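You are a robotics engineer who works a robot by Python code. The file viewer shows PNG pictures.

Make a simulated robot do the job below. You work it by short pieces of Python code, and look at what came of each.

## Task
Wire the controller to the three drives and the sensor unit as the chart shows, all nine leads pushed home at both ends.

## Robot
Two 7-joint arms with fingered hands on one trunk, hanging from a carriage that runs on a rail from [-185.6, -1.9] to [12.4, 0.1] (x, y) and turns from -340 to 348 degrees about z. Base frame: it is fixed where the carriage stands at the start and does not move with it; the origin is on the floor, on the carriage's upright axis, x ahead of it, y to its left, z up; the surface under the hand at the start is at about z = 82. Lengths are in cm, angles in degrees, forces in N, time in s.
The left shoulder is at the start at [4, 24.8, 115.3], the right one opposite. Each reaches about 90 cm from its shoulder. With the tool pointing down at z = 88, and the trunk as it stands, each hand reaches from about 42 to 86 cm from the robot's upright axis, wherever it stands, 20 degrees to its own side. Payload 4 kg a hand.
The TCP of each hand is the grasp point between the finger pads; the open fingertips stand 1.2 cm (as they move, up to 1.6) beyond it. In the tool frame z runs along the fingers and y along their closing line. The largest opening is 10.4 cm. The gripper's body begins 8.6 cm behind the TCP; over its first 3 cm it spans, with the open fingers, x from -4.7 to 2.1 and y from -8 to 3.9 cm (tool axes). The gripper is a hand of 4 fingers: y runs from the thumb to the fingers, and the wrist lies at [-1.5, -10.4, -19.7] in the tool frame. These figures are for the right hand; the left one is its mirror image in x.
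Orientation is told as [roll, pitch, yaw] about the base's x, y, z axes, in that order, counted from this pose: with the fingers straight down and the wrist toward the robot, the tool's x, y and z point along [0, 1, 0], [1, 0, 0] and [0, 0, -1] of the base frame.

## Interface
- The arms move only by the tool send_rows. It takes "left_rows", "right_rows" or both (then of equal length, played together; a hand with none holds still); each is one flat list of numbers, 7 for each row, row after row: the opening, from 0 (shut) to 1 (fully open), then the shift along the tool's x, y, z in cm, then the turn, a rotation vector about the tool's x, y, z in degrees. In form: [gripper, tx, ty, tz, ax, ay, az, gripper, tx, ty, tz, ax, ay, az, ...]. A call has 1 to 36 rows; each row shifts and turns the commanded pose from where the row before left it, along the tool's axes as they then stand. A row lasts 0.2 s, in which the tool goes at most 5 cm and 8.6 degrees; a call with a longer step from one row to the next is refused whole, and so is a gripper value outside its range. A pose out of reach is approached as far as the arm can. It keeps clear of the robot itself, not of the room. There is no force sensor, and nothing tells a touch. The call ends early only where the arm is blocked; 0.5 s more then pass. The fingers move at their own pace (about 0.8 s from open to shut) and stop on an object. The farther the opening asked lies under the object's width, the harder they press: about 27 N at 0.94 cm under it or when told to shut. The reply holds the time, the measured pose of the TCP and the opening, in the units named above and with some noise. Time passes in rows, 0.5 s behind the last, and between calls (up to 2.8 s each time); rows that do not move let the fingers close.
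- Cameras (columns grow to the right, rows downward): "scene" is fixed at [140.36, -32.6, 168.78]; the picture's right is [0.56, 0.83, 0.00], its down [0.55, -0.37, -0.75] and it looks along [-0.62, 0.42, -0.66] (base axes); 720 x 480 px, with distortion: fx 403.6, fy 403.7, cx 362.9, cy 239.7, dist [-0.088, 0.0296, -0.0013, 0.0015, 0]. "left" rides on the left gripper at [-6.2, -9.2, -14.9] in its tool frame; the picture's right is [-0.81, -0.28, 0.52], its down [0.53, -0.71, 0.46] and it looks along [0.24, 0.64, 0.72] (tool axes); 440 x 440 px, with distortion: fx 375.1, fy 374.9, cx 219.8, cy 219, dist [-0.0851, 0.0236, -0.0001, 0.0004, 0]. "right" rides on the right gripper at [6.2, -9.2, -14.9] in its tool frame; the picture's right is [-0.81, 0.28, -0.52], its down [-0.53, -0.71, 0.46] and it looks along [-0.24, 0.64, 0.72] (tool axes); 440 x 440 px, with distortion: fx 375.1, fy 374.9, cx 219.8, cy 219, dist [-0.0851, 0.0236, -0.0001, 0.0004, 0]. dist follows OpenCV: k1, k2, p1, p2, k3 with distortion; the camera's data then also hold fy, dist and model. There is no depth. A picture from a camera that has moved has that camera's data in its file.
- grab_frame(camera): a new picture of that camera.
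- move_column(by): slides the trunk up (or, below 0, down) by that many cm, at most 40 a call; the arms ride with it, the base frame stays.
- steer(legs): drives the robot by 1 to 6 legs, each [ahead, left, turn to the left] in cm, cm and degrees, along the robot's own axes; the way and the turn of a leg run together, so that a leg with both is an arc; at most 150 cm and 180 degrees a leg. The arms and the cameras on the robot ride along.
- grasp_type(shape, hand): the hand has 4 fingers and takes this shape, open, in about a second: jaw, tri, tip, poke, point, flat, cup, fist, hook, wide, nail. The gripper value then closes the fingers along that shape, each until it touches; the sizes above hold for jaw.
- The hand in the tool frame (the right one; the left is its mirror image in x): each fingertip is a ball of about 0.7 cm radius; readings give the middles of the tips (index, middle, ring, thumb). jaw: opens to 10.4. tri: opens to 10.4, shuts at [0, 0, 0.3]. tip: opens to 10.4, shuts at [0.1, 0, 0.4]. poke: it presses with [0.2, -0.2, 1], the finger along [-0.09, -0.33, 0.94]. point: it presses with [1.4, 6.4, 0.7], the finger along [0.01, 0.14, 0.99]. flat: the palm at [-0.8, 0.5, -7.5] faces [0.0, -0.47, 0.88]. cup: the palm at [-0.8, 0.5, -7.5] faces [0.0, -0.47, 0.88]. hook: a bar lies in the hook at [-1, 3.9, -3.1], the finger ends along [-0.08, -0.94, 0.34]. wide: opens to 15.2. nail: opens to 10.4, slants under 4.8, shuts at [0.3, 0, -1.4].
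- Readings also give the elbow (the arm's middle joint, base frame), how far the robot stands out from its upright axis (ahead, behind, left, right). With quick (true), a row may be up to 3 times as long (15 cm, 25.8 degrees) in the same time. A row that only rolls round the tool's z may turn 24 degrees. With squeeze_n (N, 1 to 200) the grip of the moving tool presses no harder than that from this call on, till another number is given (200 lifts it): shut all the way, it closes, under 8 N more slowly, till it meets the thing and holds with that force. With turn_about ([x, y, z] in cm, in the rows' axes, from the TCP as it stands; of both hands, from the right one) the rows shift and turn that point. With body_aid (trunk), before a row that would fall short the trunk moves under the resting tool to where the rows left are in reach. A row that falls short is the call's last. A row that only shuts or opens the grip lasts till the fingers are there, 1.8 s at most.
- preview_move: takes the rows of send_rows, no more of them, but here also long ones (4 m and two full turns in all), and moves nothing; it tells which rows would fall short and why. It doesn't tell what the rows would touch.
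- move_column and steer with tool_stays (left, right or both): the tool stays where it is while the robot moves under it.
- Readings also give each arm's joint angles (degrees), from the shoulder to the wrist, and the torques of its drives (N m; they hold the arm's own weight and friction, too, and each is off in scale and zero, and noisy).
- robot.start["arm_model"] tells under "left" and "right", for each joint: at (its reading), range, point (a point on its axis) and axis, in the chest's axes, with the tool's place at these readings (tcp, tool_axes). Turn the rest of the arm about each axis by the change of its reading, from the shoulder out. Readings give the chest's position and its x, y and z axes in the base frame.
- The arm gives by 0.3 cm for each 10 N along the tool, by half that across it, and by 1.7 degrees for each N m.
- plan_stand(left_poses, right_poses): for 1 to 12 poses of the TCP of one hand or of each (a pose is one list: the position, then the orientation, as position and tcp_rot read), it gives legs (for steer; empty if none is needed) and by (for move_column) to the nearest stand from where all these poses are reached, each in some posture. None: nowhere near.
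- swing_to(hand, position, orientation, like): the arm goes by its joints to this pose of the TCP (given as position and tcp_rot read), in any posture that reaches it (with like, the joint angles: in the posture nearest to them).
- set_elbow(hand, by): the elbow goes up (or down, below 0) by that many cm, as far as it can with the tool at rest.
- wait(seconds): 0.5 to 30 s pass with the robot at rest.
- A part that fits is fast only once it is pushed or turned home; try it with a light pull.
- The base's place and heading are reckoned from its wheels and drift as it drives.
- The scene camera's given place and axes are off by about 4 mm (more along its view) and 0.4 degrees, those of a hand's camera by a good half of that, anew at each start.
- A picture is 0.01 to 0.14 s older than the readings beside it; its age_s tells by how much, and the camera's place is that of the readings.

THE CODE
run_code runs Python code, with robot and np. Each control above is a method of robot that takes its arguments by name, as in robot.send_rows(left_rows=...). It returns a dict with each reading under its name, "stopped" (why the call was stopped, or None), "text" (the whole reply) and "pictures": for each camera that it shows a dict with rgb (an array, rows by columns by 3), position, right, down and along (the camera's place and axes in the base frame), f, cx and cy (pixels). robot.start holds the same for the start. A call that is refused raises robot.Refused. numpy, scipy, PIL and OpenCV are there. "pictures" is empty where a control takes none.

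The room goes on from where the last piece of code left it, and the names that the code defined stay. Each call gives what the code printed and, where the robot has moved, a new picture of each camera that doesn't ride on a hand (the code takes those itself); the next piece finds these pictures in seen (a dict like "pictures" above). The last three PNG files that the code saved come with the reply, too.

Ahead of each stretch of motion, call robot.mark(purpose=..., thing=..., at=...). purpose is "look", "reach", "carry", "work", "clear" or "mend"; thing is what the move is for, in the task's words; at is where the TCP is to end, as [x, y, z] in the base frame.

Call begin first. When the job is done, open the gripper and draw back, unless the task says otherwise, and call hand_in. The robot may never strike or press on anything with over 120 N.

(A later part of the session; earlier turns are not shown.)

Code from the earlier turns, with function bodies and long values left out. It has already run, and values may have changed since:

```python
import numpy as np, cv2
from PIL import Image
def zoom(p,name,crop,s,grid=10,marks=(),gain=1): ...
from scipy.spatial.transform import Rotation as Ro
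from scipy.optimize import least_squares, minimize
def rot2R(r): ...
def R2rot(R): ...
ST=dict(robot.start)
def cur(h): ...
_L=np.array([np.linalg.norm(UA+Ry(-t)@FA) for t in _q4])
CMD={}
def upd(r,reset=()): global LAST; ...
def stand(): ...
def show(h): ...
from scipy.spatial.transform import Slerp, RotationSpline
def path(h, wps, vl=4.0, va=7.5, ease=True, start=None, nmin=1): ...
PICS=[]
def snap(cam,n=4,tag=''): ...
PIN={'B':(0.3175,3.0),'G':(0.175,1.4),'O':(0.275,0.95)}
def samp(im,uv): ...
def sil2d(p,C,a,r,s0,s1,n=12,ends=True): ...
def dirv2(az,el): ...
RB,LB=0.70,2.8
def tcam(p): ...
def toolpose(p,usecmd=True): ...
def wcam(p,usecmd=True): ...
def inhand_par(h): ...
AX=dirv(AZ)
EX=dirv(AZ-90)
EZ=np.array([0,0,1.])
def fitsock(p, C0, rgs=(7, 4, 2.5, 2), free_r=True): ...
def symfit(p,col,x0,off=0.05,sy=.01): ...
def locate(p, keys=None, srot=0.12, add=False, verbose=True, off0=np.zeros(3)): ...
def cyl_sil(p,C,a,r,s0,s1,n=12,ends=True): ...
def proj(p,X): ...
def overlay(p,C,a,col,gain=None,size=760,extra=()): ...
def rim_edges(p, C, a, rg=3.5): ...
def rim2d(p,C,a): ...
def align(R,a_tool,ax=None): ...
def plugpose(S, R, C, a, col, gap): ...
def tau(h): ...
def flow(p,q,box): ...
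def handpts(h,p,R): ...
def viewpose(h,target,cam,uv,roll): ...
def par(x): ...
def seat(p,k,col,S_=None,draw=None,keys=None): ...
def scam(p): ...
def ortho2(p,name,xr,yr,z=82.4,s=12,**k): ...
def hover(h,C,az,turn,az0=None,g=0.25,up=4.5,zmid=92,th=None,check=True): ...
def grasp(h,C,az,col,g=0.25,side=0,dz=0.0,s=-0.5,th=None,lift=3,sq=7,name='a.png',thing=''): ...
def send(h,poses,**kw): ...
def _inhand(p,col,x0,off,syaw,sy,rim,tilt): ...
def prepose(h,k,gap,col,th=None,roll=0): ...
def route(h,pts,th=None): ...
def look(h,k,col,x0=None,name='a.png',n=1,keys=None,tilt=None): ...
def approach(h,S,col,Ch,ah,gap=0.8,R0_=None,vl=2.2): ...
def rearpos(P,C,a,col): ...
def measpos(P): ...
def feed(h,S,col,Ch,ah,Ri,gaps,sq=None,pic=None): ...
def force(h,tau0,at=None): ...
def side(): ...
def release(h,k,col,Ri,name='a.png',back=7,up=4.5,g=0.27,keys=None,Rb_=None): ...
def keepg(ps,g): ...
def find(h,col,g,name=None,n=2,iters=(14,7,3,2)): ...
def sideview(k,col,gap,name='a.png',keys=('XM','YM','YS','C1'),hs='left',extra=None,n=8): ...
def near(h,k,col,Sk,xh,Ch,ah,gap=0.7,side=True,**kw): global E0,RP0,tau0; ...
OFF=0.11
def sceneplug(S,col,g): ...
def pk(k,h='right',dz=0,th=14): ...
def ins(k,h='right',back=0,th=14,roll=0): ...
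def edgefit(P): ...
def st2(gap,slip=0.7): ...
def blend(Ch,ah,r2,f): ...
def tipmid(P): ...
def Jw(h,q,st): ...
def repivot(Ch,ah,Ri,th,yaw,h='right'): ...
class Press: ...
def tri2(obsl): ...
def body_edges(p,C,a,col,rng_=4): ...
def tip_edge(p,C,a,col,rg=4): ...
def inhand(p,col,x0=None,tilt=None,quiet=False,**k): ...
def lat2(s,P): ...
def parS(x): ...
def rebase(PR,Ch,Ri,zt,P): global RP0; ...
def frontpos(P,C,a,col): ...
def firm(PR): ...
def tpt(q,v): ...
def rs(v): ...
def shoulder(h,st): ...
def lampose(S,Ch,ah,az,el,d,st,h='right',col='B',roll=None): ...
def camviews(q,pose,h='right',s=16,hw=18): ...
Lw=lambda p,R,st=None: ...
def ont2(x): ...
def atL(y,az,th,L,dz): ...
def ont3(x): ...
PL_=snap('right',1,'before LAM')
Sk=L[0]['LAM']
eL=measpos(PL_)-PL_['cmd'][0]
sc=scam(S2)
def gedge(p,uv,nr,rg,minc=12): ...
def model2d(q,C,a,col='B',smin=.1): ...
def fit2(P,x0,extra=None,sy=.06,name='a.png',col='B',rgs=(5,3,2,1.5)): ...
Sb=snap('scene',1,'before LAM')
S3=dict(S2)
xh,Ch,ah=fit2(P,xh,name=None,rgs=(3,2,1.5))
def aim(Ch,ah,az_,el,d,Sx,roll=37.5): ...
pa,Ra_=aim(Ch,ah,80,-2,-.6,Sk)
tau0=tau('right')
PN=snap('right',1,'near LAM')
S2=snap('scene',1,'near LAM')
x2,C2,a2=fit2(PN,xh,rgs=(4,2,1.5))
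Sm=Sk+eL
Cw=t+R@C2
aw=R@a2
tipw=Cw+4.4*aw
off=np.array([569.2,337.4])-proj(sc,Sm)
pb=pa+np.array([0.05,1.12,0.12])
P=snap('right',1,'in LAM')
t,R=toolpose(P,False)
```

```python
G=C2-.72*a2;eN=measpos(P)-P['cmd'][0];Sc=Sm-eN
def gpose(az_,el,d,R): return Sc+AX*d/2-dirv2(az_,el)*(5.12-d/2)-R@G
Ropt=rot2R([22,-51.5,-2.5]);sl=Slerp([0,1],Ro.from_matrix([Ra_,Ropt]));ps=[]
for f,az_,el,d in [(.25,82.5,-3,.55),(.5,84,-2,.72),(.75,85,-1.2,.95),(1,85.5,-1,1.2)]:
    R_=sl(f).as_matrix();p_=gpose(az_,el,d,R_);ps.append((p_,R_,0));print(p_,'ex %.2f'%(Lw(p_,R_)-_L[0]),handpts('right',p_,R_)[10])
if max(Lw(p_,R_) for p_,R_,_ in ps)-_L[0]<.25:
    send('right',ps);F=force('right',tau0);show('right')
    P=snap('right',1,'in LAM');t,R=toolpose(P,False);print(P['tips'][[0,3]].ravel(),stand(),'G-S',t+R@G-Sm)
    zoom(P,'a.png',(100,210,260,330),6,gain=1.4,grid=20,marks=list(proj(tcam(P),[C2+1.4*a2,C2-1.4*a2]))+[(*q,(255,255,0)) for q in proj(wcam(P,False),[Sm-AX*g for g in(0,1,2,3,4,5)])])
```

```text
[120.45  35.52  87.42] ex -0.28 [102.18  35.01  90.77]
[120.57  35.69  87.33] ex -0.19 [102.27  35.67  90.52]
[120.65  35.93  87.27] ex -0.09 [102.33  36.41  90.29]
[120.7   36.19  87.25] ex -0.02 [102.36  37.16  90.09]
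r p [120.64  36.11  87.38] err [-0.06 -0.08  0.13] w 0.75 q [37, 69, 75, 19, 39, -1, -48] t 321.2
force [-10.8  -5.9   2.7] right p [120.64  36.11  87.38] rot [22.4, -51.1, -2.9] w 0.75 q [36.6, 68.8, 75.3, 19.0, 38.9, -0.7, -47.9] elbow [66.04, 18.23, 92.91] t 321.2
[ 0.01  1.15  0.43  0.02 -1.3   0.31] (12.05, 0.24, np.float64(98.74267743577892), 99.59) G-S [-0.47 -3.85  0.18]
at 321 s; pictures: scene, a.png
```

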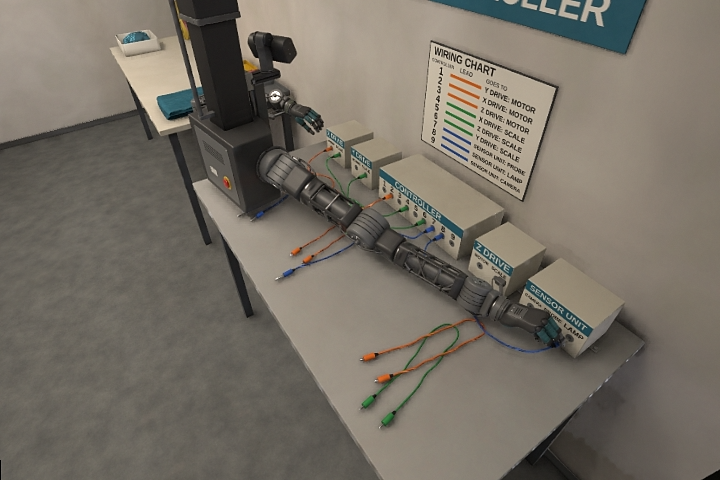

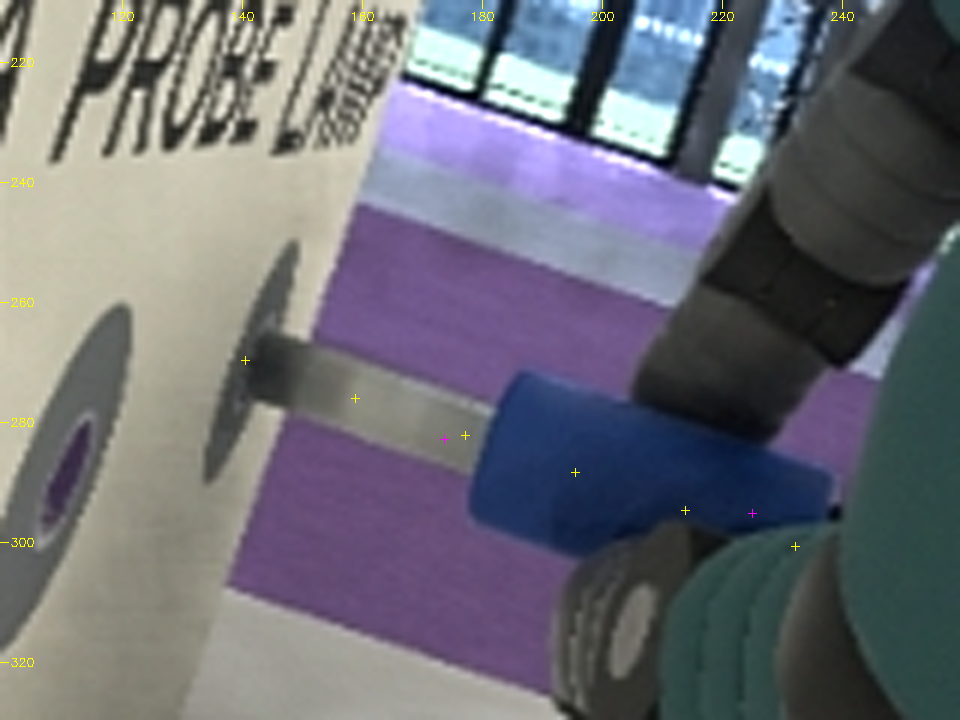

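```python
Rv=Ropt;Tt=np.array([0.05,-.05,0.36]);zt_=Rv[:,2]-(Rv[:,2]@AX)*AX;zt_/=np.linalg.norm(zt_);yt_=np.cross(zt_,AX)*np.sign(np.cross(zt_,AX)[2]);print(zt_,yt_)
def vpose(back,k,dy=0,R=None,off=(0,0,0)): R=Rv if R is None else R;return Sc+np.array(off)-AX*back-k*zt_+dy*yt_-R@Tt
p0=CMD['right'][0];pv=vpose(5.85,.6,-.55);print(pv-p0,Lw(pv,Rv))
send('right',[(p0+[0,-.1,0],Rv,.26)]*2+[(p0+(pv-p0)*f,Rv,.26) for f in(.35,.75,1)],squeeze_n=200);show('right')
P=snap('right',1,'LAM free');S2=snap('scene',1,'LAM free');t,R=toolpose(P,False);w=wcam(P,False);print(P['tips'][[0,3]].ravel(),'tips-S',t+P['tips'][[0,3]]@R.T-Sm)
zoom(P,'a.png',(80,210,260,340),6,gain=1.4,grid=20,marks=[(*q,(255,255,0)) for q in proj(w,[Sm-AX*g for g in(0,1,2,3,4,5,6)])])
zoom(S2,'b.png',(535,322,585,362),18,grid=5,gain=1.25,marks=[q+off for q in proj(sc,[Sm-AX*g for g in(0,1,2,3,4,5,6)])])
```

```text
[ 0.79  0.01 -0.61] [0.61 0.01 0.79]
[ 0.   -1.88 -0.18] 67.29000509271398
r p [120.63  34.43  87.12] err [-0.07  0.11  0.06] w 2.59 q [36, 65, 85, 27, 33, -6, -50] t 323.3
right p [120.63  34.43  87.12] rot [22.2, -51.0, -2.7] w 2.59 q [35.8, 65.3, 84.7, 26.6, 33.1, -5.9, -50.2] elbow [65.51, 19.06, 91.1] t 323.3
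[-0.07  2.08  0.42 -0.04 -2.21  0.33] tips-S [[ 0.59 -5.9   1.51]
 [-2.18 -5.77 -1.77]]
at 323 s; pictures: scene, a.png, b.png
```

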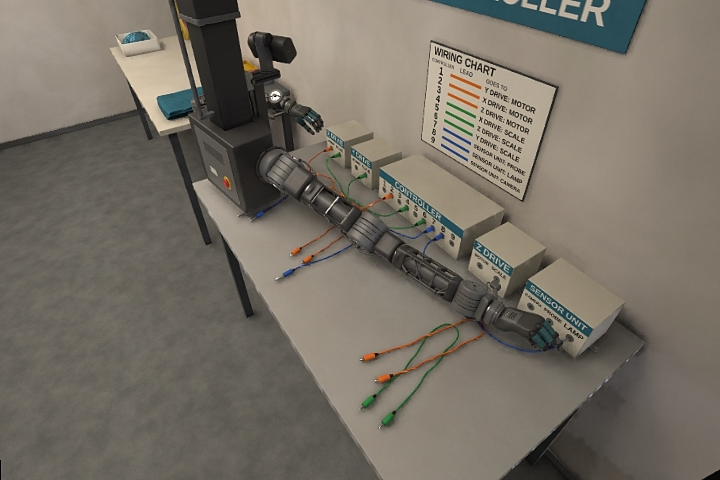

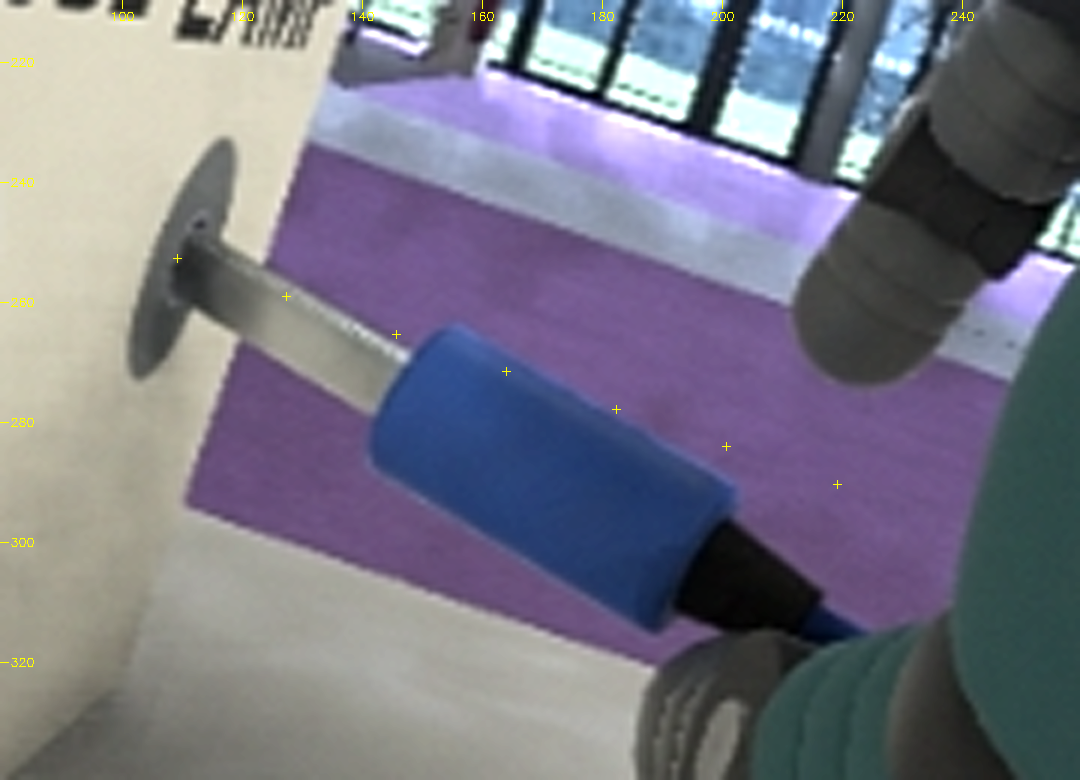

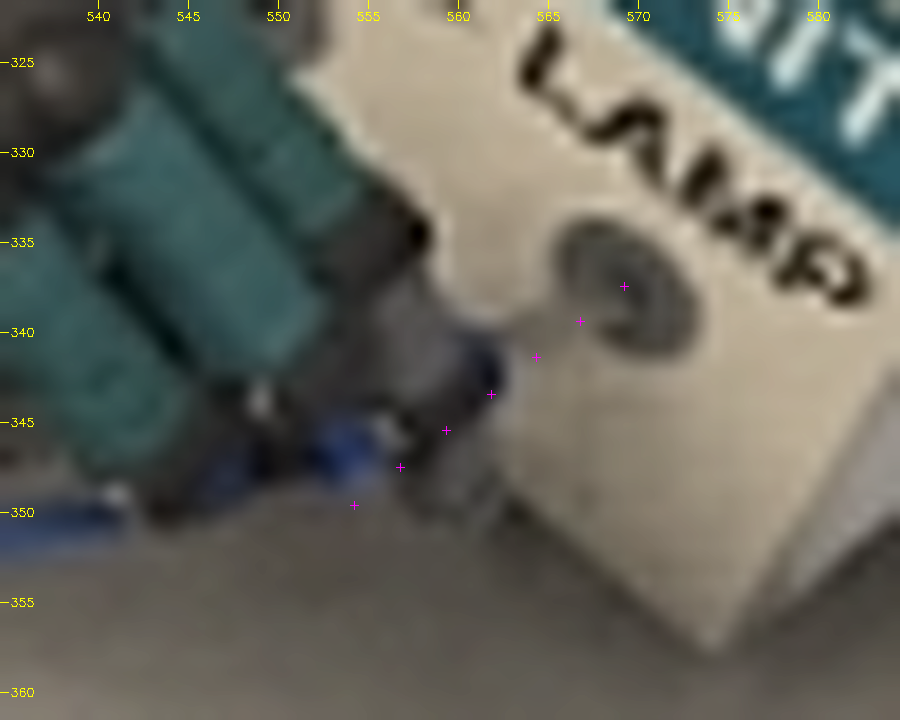

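```python
def parH(x):
    a=dirv2(x[1],x[2]);return Sm+AX*x[0]/2+x[3]*EX+x[4]*EZ+(x[0]/2-4.4)*a,a
def fitH(P,x,rgs=(6,3,2,1.5),name='a.png',scn=None):
    w=wcam(P,False);x=np.array(x,float)
    def mod(x):
        C,a=parH(x);U,N=sil2d(w,C,a,RB,-LB/2+.15,LB/2-.15,8,False);fw=proj(w,C+a*2)-proj(w,C);fw/=np.linalg.norm(fw);v=w['position']-C;w_=v-(v@a)*a;w_/=np.linalg.norm(w_);u_=np.cross(a,w_);t=np.radians([-60,-50,-40,40,50,60])[:,None]
        sg=-1 if (w['position']-C-a*LB/2)@a>0 else 1
        U2=proj(w,C+a*(LB/2-.02)+(RB-.02)*(sg*np.cos(t)*w_+np.sin(t)*u_));return np.vstack([U,U2]),np.vstack([N,np.tile(fw,(6,1))])
    for rg in rgs:
        U,N=mod(x);E=gedge(w,U,N,rg)
        def res(x):
            d=np.nan_to_num(((E-mod(x)[0])*N).sum(1));fs=max(.4,rg/4);d=np.sign(d)*fs*np.sqrt(np.log1p((d/fs)**2))/.3;C,a=parH(x)
            return np.r_[d,x[3]/.04,x[4]/.05,(proj(sc,C-a*scn[0])+off-scn[1])/.4 if scn else []]
        r=least_squares(res,x);x=r.x
    C,a=parH(x);print('fitH',x,'+-',np.sqrt(np.diag(np.linalg.pinv(r.jac.T@r.jac))),'rear-S',C-1.4*a-Sm,'cost %.1f'%(2*r.cost))
    if name: Image.fromarray(overlay(w,C,a,'B',extra=[e for e in E if np.isfinite(e[0])])).save(name)
    return x,C,a
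xH,CH,aH=fitH(P,[.65,82,11,0,0]);print(proj(sc,[CH+1.4*aH,CH-1.4*aH,CH-2.4*aH])+off)
bt=CH-2.0*aH-Sm;print('boot',bt,'in zt,yt',bt@zt_,bt@yt_,'tips mid',(t+P['tips'][[0,3]].mean(0)@R.T-Sm)@np.c_[zt_,yt_,AX])
```

```text
fitH [ 0.72 88.98 11.25  0.02  0.1 ] +- [0.02 1.77 0.51 0.04 0.02] rear-S [-0.08 -4.97 -0.96] cost 19.7
[[563.   342.68]
 [555.12 349.33]
 [552.27 351.73]]
boot [-0.09 -5.56 -1.08] in zt,yt 0.5498499211487764 -0.9421608668718983 tips mid [-0.59 -0.62 -5.83]
at 323 s; pictures: a.png
```

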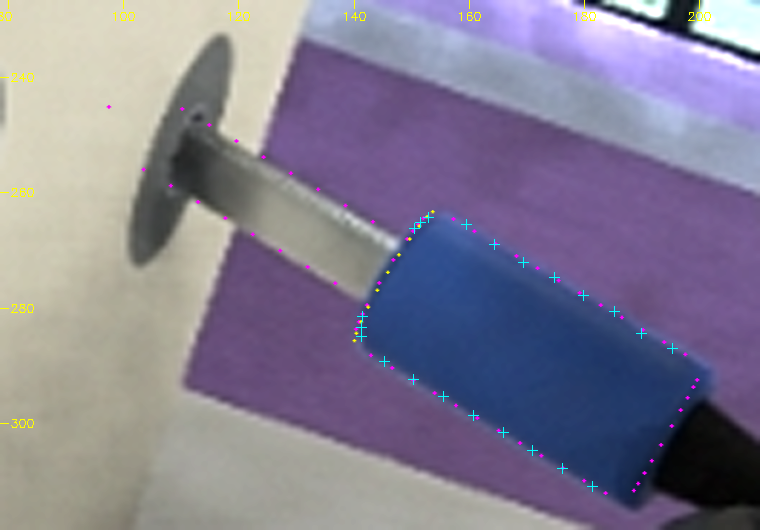

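```python
xH,CH,aH=fitH(P,[.7,82,11,0,0.05],scn=(1.1,np.array([553.2,346.9])),rgs=(3,2,1.5));print(proj(sc,[CH+1.4*aH,CH-1.1*aH,CH-2.4*aH])+off)
bt=CH-2.0*aH-Sm;print('boot',bt,'in zt,yt',bt@zt_,bt@yt_)
tw=t+P['tips'][[0,3]]@R.T
zoom(S2,'b.png',(535,322,585,362),18,grid=5,gain=1.5,marks=[q+off for q in proj(sc,[CH+s*aH for s in(1.4,-1.4,-2.4)])]+[(*(q+off),(255,255,0)) for q in proj(sc,tw)])
zoom(P,'c.png',(170,270,250,340),12,gain=2,grid=10,marks=proj(w,tw))
```

```text
fitH [ 0.63 82.55  8.81  0.01  0.01] +- [0.02 0.98 0.44 0.04 0.03] rear-S [-0.7  -5.06 -0.83] cost 34.3
[[561.73 341.96]
 [553.92 346.84]
 [549.81 349.4 ]]
boot [-0.77 -5.65 -0.93] in zt,yt -0.08816076582601519 -1.2395180802187775
at 323 s; pictures: a.png, b.png, c.png
```

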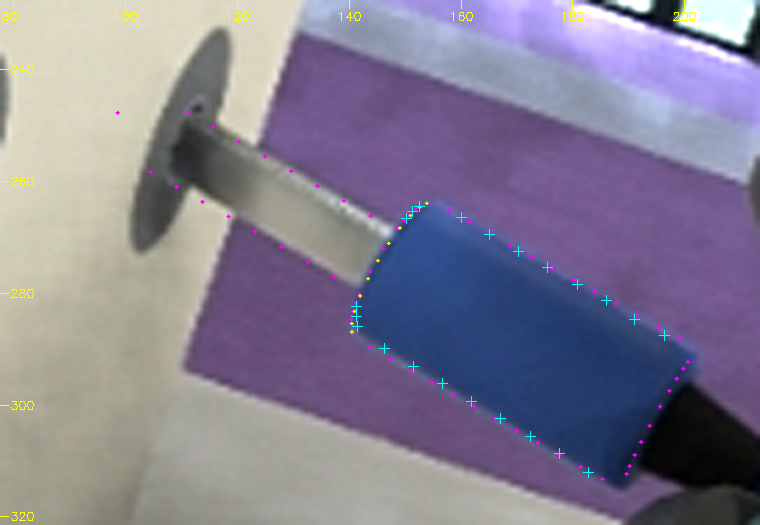

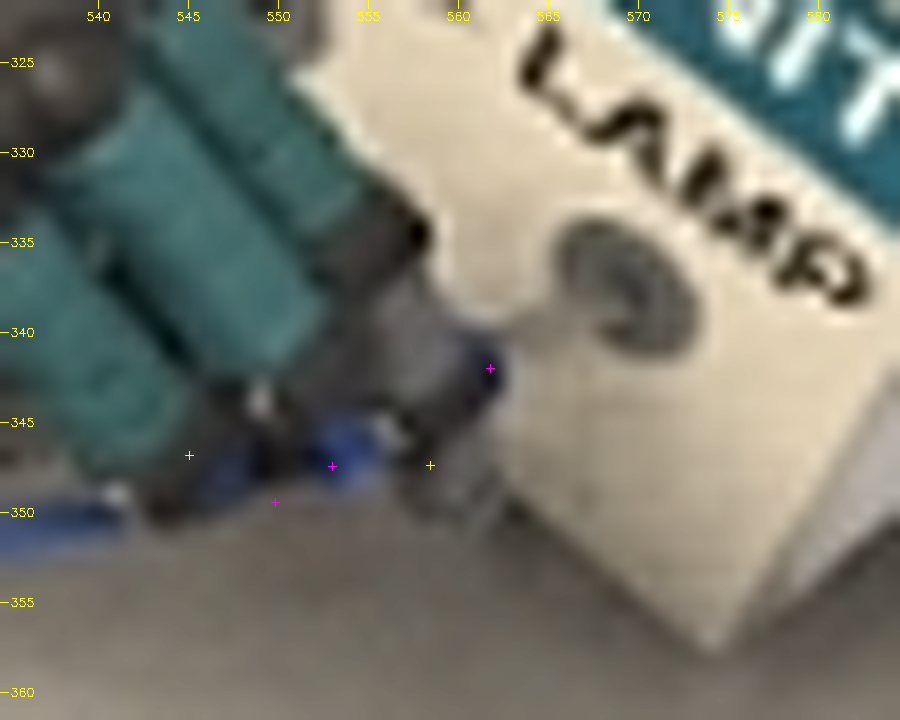

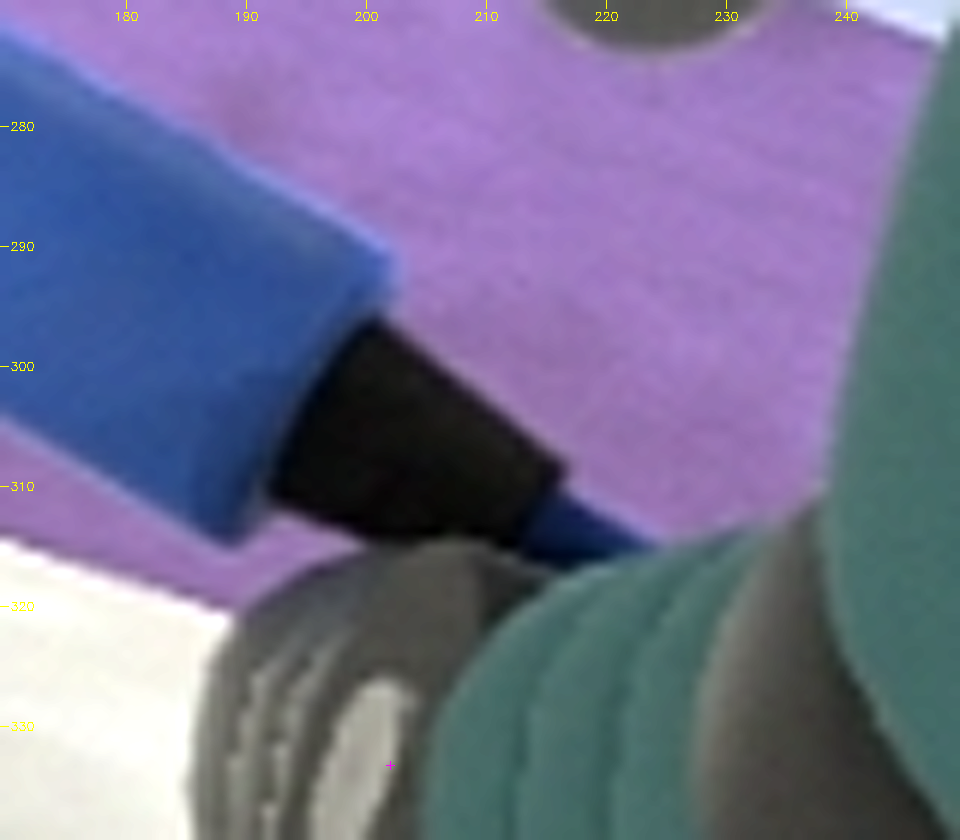

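```python
eN=measpos(P)-P['cmd'][0];Sc=Sm-eN*.7
seq=[(5.85,.25,-1.0,.2),(5.85,.2,-1.15,.12),(5.85,.2,-1.15,.05),(5.85,.2,-1.1,.05),(5.8,.27,-.55,.05),(5.7,.35,0,.05)]
ps=[(vpose(b,k,dy),Rv,g) for b,k,dy,g in seq];print([round(float(Lw(p,R)),2) for p,R,_ in ps])
send('right',ps);show('right');tau0=tau('right')
def lamstate(x0,scn=None):
    global P,S2,t,R,w,xH,CH,aH
    P=snap('right',1,'LAM push');S2=snap('scene',1,'LAM push');t,R=toolpose(P,False);w=wcam(P,False);tw=t+P['tips'][[0,3]]@R.T
    print('tips (zt,yt,ax)',(tw-Sm)@np.c_[zt_,yt_,AX],'meas-cmd',t-P['cmd'][0],stand())
    xH,CH,aH=fitH(P,x0,name=None,rgs=(7,3,2,1.5))
    zoom(P,'a.png',(90,210,260,340),6,gain=1.5,grid=20,marks=[(*q,(255,255,0)) for q in proj(w,[Sm-AX*g for g in(0,1,2,3,4,5,6)])]+list(proj(w,[CH+1.4*aH,CH-1.4*aH])))
    zoom(S2,'b.png',(535,322,585,362),18,grid=5,gain=1.4,marks=[(*(q+off),(255,255,0)) for q in proj(sc,[Sm-AX*g for g in(0,1,2,3,4,5,6)])]+[q+off for q in proj(sc,[CH+1.4*aH,CH-1.4*aH])])
lamstate([.65,88,0,0,0])
```

```text
[67.39, 67.36, 67.36, 67.38, 67.59, 67.81]
r p [121.17  34.38  87.26] err [-0.1   0.01 -0.1 ] w 0.94 q [28, 71, 71, 17, 48, 0, -44] t 325.5
right p [121.17  34.38  87.26] rot [22.2, -51.0, -2.7] w 0.94 q [27.5, 71.1, 71.1, 17.3, 47.9, -0.1, -43.7] elbow [66.42, 17.33, 93.12] t 325.5
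tips (zt,yt,ax) [[-0.63  0.42 -5.57]
 [-0.59 -0.63 -5.86]] meas-cmd [-0.16  0.04 -0.1 ] (12.15, 0.06, np.float64(98.74834024617488), 99.56)
fitH [ 0.74 88.91 -6.46  0.01  0.03] +- [0.03 1.82 0.38 0.04 0.02] rear-S [-0.1  -5.03  0.65] cost 23.5
at 326 s; pictures: scene, a.png, b.png
```

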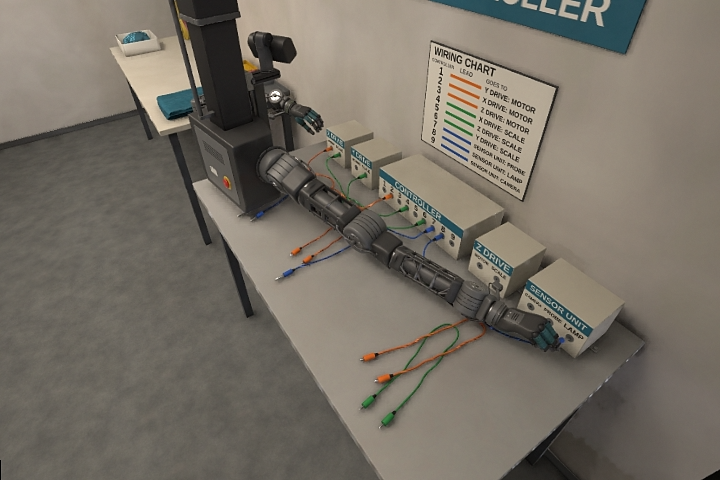

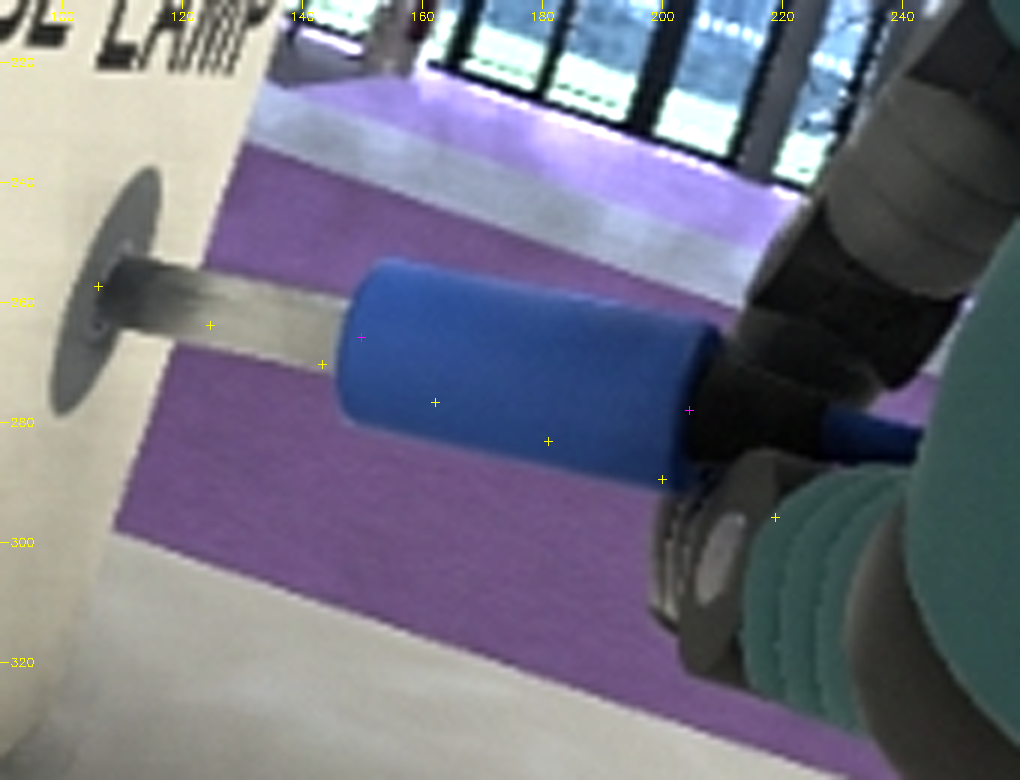

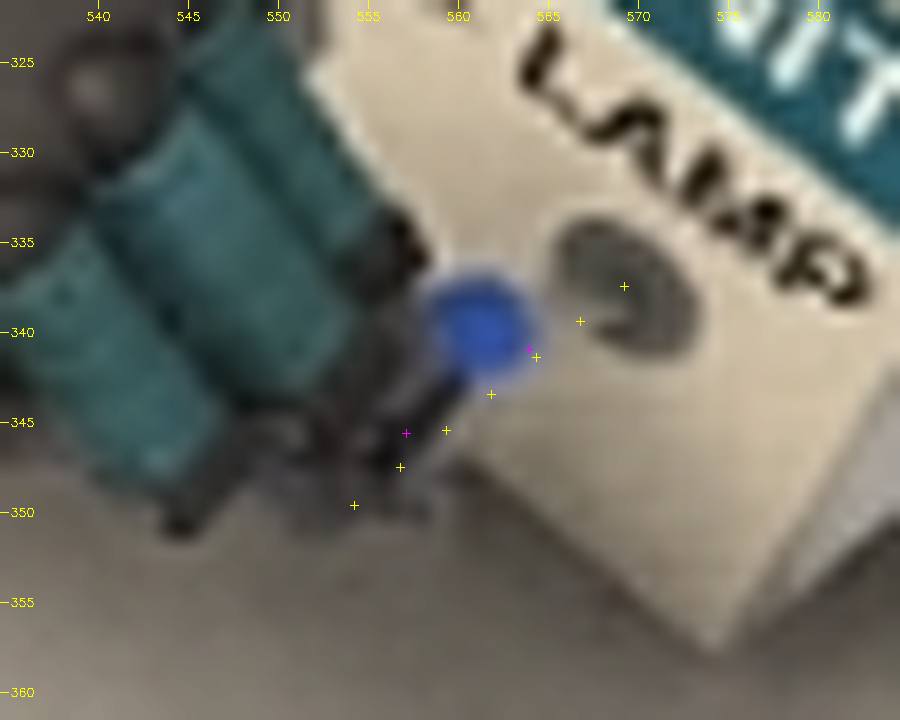

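```python
print(P['tips'])
robot.mark(purpose='mend',thing='blue lead 8, plug half in SENSOR UNIT LAMP',at=vpose(5.75,.5).tolist())
Sc=Sm-np.array([-.13,.05,-.03])
seq=[(5.75,.4,-.1,.18),(5.8,.5,-.4,.26),(5.85,.8,-.8,.26),(5.9,1.0,-1.0,.26)]
send('right',[(vpose(b,k,dy),Rv,g) for b,k,dy,g in seq]);show('right')
c0=CMD['right'];upd(robot.set_elbow(hand='right',by=4));show('right');print(cur('right')[0]-c0[0])
lamstate([.65,82,9,0,0])
```

```text
[[ 0.28  0.5   0.15]
 [-0.9  -0.37 -5.13]
 [-2.48 -0.67 -5.72]
 [-0.05 -0.53  0.09]]
r p [120.24  34.1   86.93] err [ 0.03 -0.04 -0.08] w 2.48 q [39, 62, 88, 32, 28, -9, -50] t 327.4
right p [120.24  34.1   86.93] rot [22.2, -51.0, -2.7] w 2.48 q [38.6, 62.4, 87.8, 31.9, 27.6, -8.8, -50.2] elbow [64.84, 20.07, 89.84] t 327.4
right p [120.22  34.14  86.97] rot [22.2, -51.0, -2.7] w 2.48 q [64.5, 63.6, 104.6, 32.1, 33.1, -14.8, -96.9] elbow [64.74, 22.43, 93.69] t 329.0
[ 0.01  0.   -0.04]
tips (zt,yt,ax) [[-0.83  1.15 -5.98]
 [-1.02 -3.04 -5.87]] meas-cmd [-0.06  0.05  0.01] (12.02, 0.06, np.float64(98.74267743577892), 99.35)
fitH [  5.73 115.54 -25.04   0.     0.  ] +- [0.03 0.15 1.09 0.04 0.05] rear-S [1.12 0.47 1.24] cost 0.0
at 329 s; pictures: scene, a.png, b.png
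```

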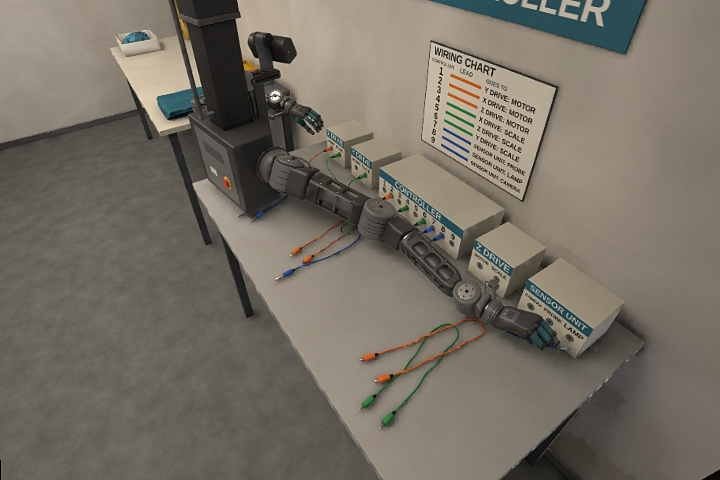

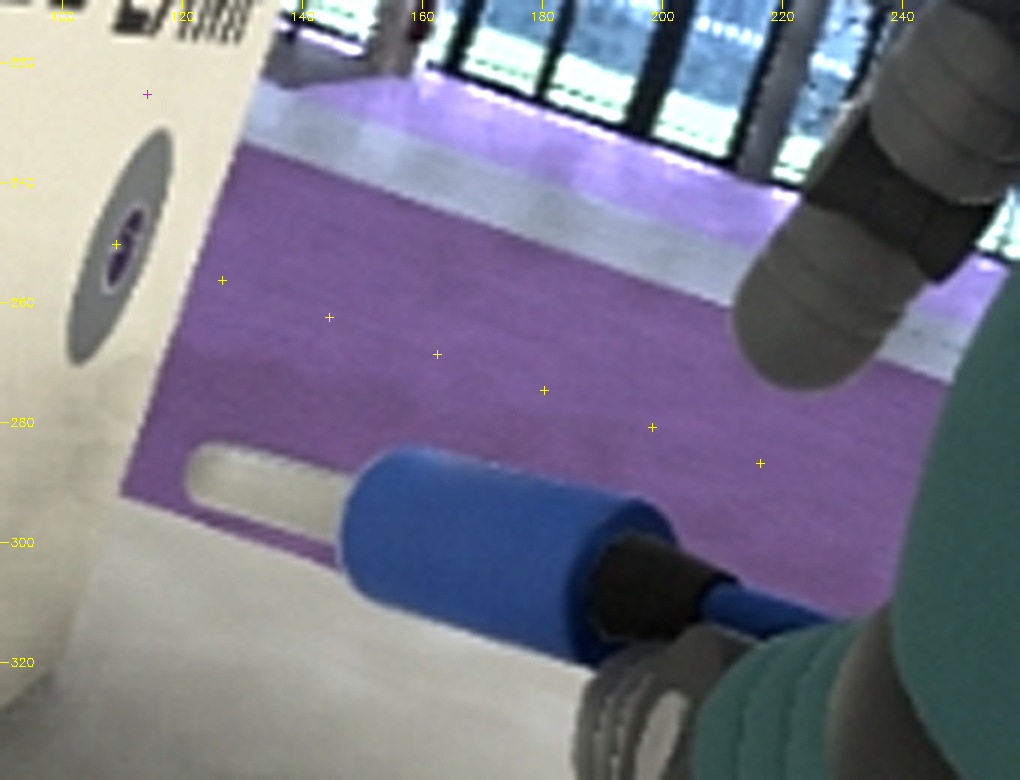

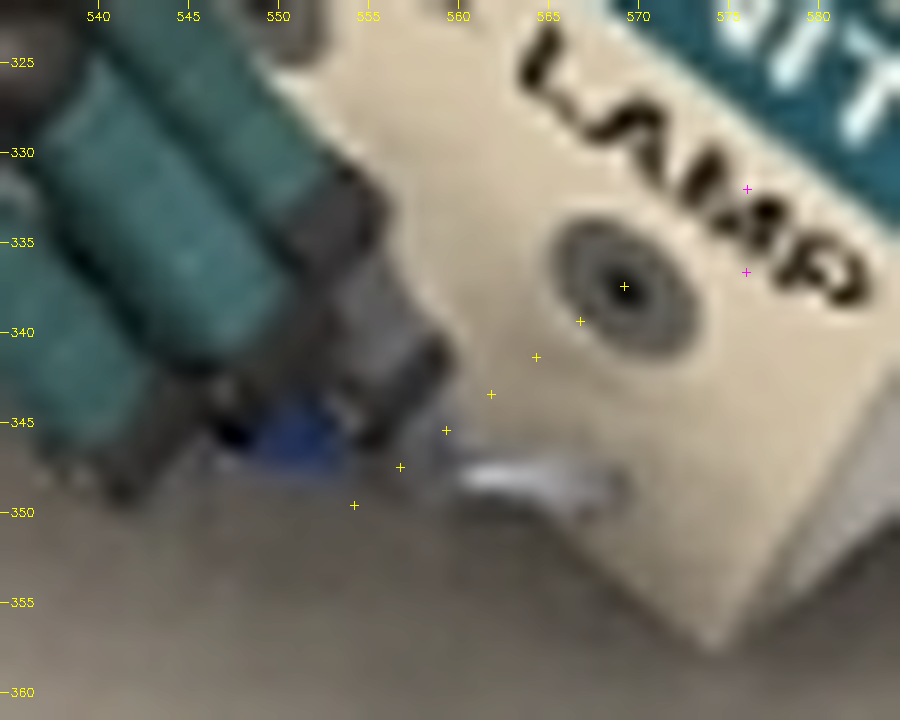

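```python
P=snap('right',1,'LAM out');S2=snap('scene',1,'LAM out');print(ST['time'],P['tips'][[0,3]].ravel())
zoom(P,'a.png',(60,200,300,420),4.5,gain=1.5,grid=20);zoom(S2,'b.png',(470,290,600,390),8,grid=10,gain=1.4)
```

```text
329.0 [ 0.01  2.03  0.45  0.01 -2.16  0.34]
at 329 s; pictures: a.png, b.png
```

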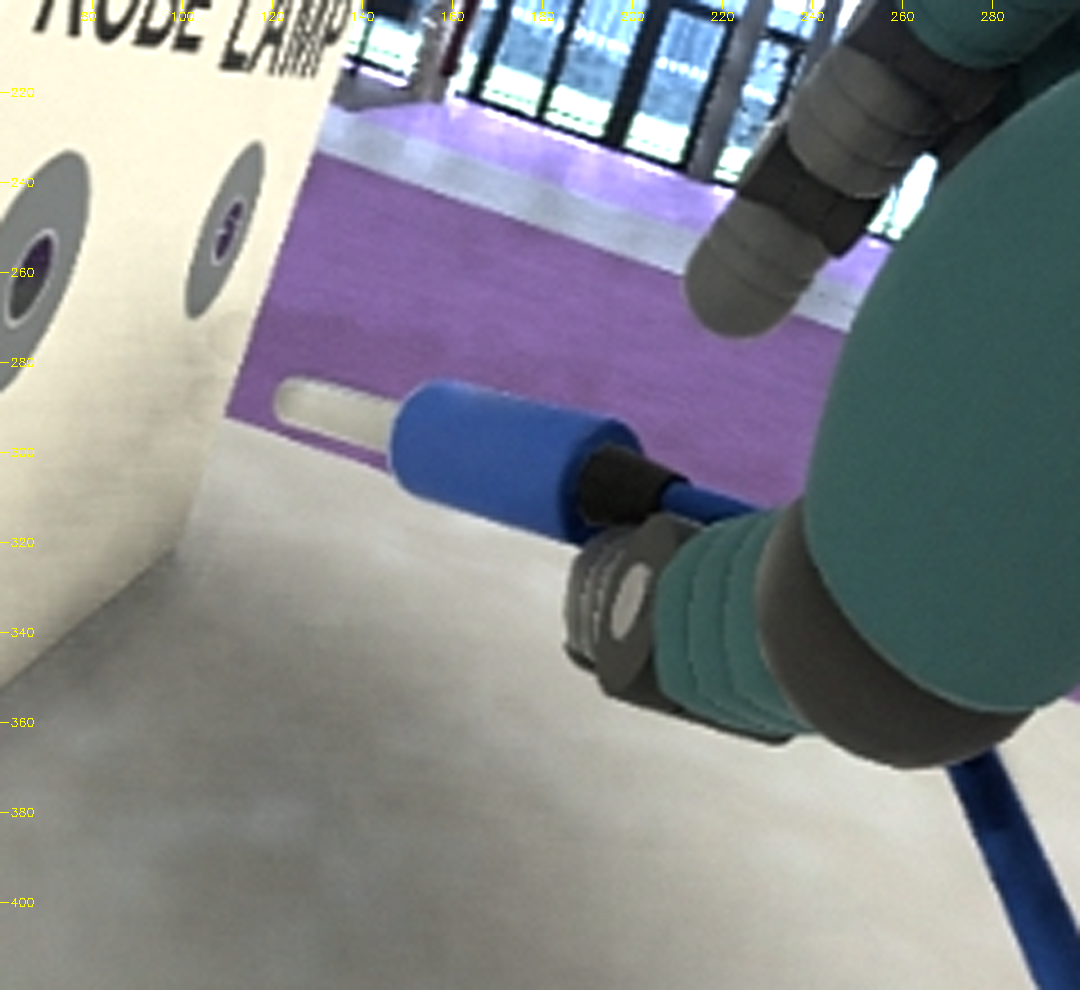

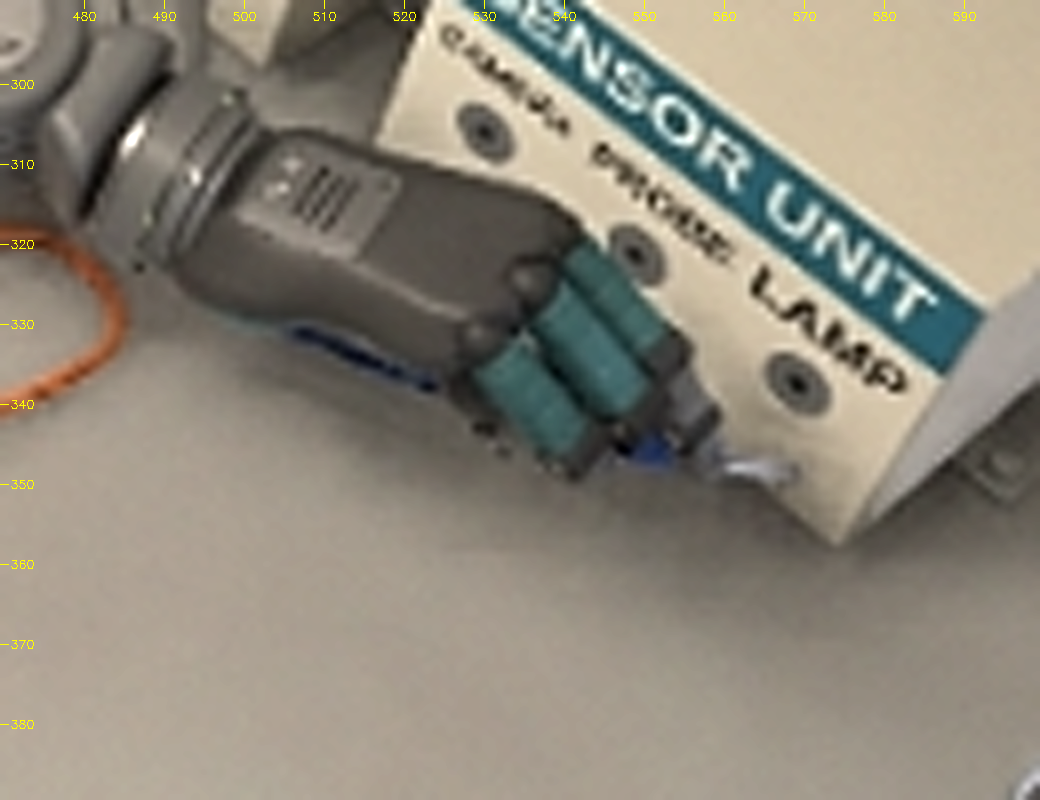

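```python
t,R=toolpose(P,False);w=wcam(P,False)
def parF(x): return np.array(x[:3])+Sm,dirv2(x[3],x[4])
def fitF(P,x,sobs,rgs=(6,3,2,1.5),name='a.png'):
    w=wcam(P,False);x=np.array(x,float)
    for rg in rgs:
        U,N=model2d(w,*parF(x),smin=-.9);E=gedge(w,U,N,rg)
        def res(x):
            C,a=parF(x);d=np.nan_to_num(((E-model2d(w,C,a,smin=-.9)[0])*N).sum(1));fs=max(.4,rg/4);d=np.sign(d)*fs*np.sqrt(np.log1p((d/fs)**2))/.3
            return np.r_[d,np.concatenate([(proj(sc,C+a*s)+off-np.array(uv))/sg for s,uv,sg in sobs])]
        r=least_squares(res,x);x=r.x
    C,a=parF(x);print('fitF',x,'+-',np.sqrt(np.diag(np.linalg.pinv(r.jac.T@r.jac))),'cost %.1f'%(2*r.cost))
    if name: Image.fromarray(overlay(w,C,a,'B',extra=[e for e in E if np.isfinite(e[0])])).save(name)
    return x,C,a
# start from hand-picked points
def r0(x):
    C,a=parF(x);return np.r_[proj(w,C+4.4*a)-[121,287.5],proj(w,C-1.4*a)-[193,306.5],proj(sc,C+4.4*a)+off-[568.8,349],.3*(proj(sc,C-1.2*a)+off-[551,346])]
x0=least_squares(r0,[-1,-4,-1.4,58,0]).x;print(x0)
xF,CF,aF=fitF(P,x0,[(4.3,(568.5,349),.6),(2.2,(562,348.2),.5)])
Ct=R.T@(CF-t);at=R.T@aF;print('tool C',Ct,at,'rear',Ct-1.4*at,'boot mid',Ct-2*at,'boot end',Ct-2.4*at,P['tips'])
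zoom(S2,'b.png',(535,330,585,362),18,grid=5,gain=1.4,marks=[q+off for q in proj(sc,[CF+s*aF for s in(4.4,1.4,-1.4,-2.4)])])
```

```text
[ -1.24  -4.14  -1.17  48.23 -11.56]
fitF [ -0.96  -4.23  -1.25  48.79 -11.14] +- [0.08 0.01 0.02 0.33 0.16] cost 29.3
tool C [ 1.29 -0.77  1.82] [0.48 0.23 0.84] rear [ 0.61 -1.09  0.64] boot mid [ 0.32 -1.23  0.14] boot end [ 0.13 -1.33 -0.2 ] [[ 0.01  2.03  0.45]
 [-0.9  -0.44 -4.67]
 [-2.47 -0.72 -5.52]
 [ 0.01 -2.16  0.34]]
at 329 s; pictures: a.png, b.png
```

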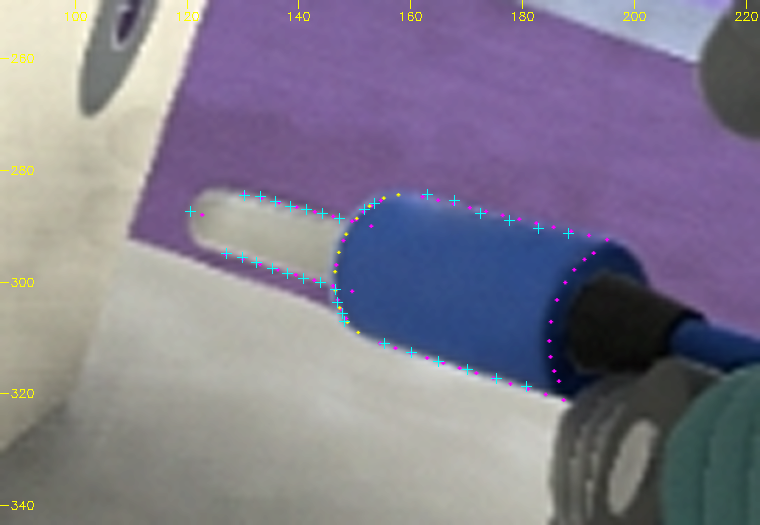

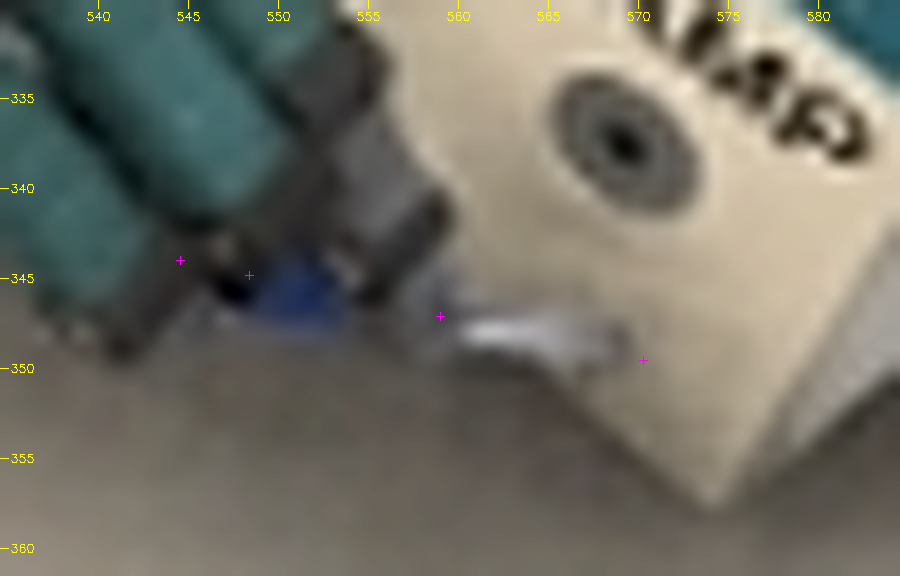

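```python
S2=snap('scene',4,'cord');zoom(S2,'a.png',(400,215,590,365),6,grid=10,gain=1.5)
L=snap('left',3,'cord');P=snap('right',2,'cord')
Image.fromarray(np.hstack([np.clip(cv2.resize(P['rgb'],(700,700))*1.6,0,255).astype(np.uint8),zoom(L,None,(300,0,440,140),5,grid=20,gain=1.6)])).save('b.png')
ims=[zoom(q,None,(400,215,590,375),3,grid=0,gain=1.4) for q in PICS if q['cam']=='scene' and q['tag'] in('stage','before LAM','near LAM','LAM free','LAM push')]
while len(ims)%3: ims.append(ims[0]*0)
Image.fromarray(np.vstack([np.hstack(ims[i:i+3]) for i in range(0,len(ims),3)])).save('c.png')
```

```text
at 329 s; pictures: a.png, b.png, c.png
```

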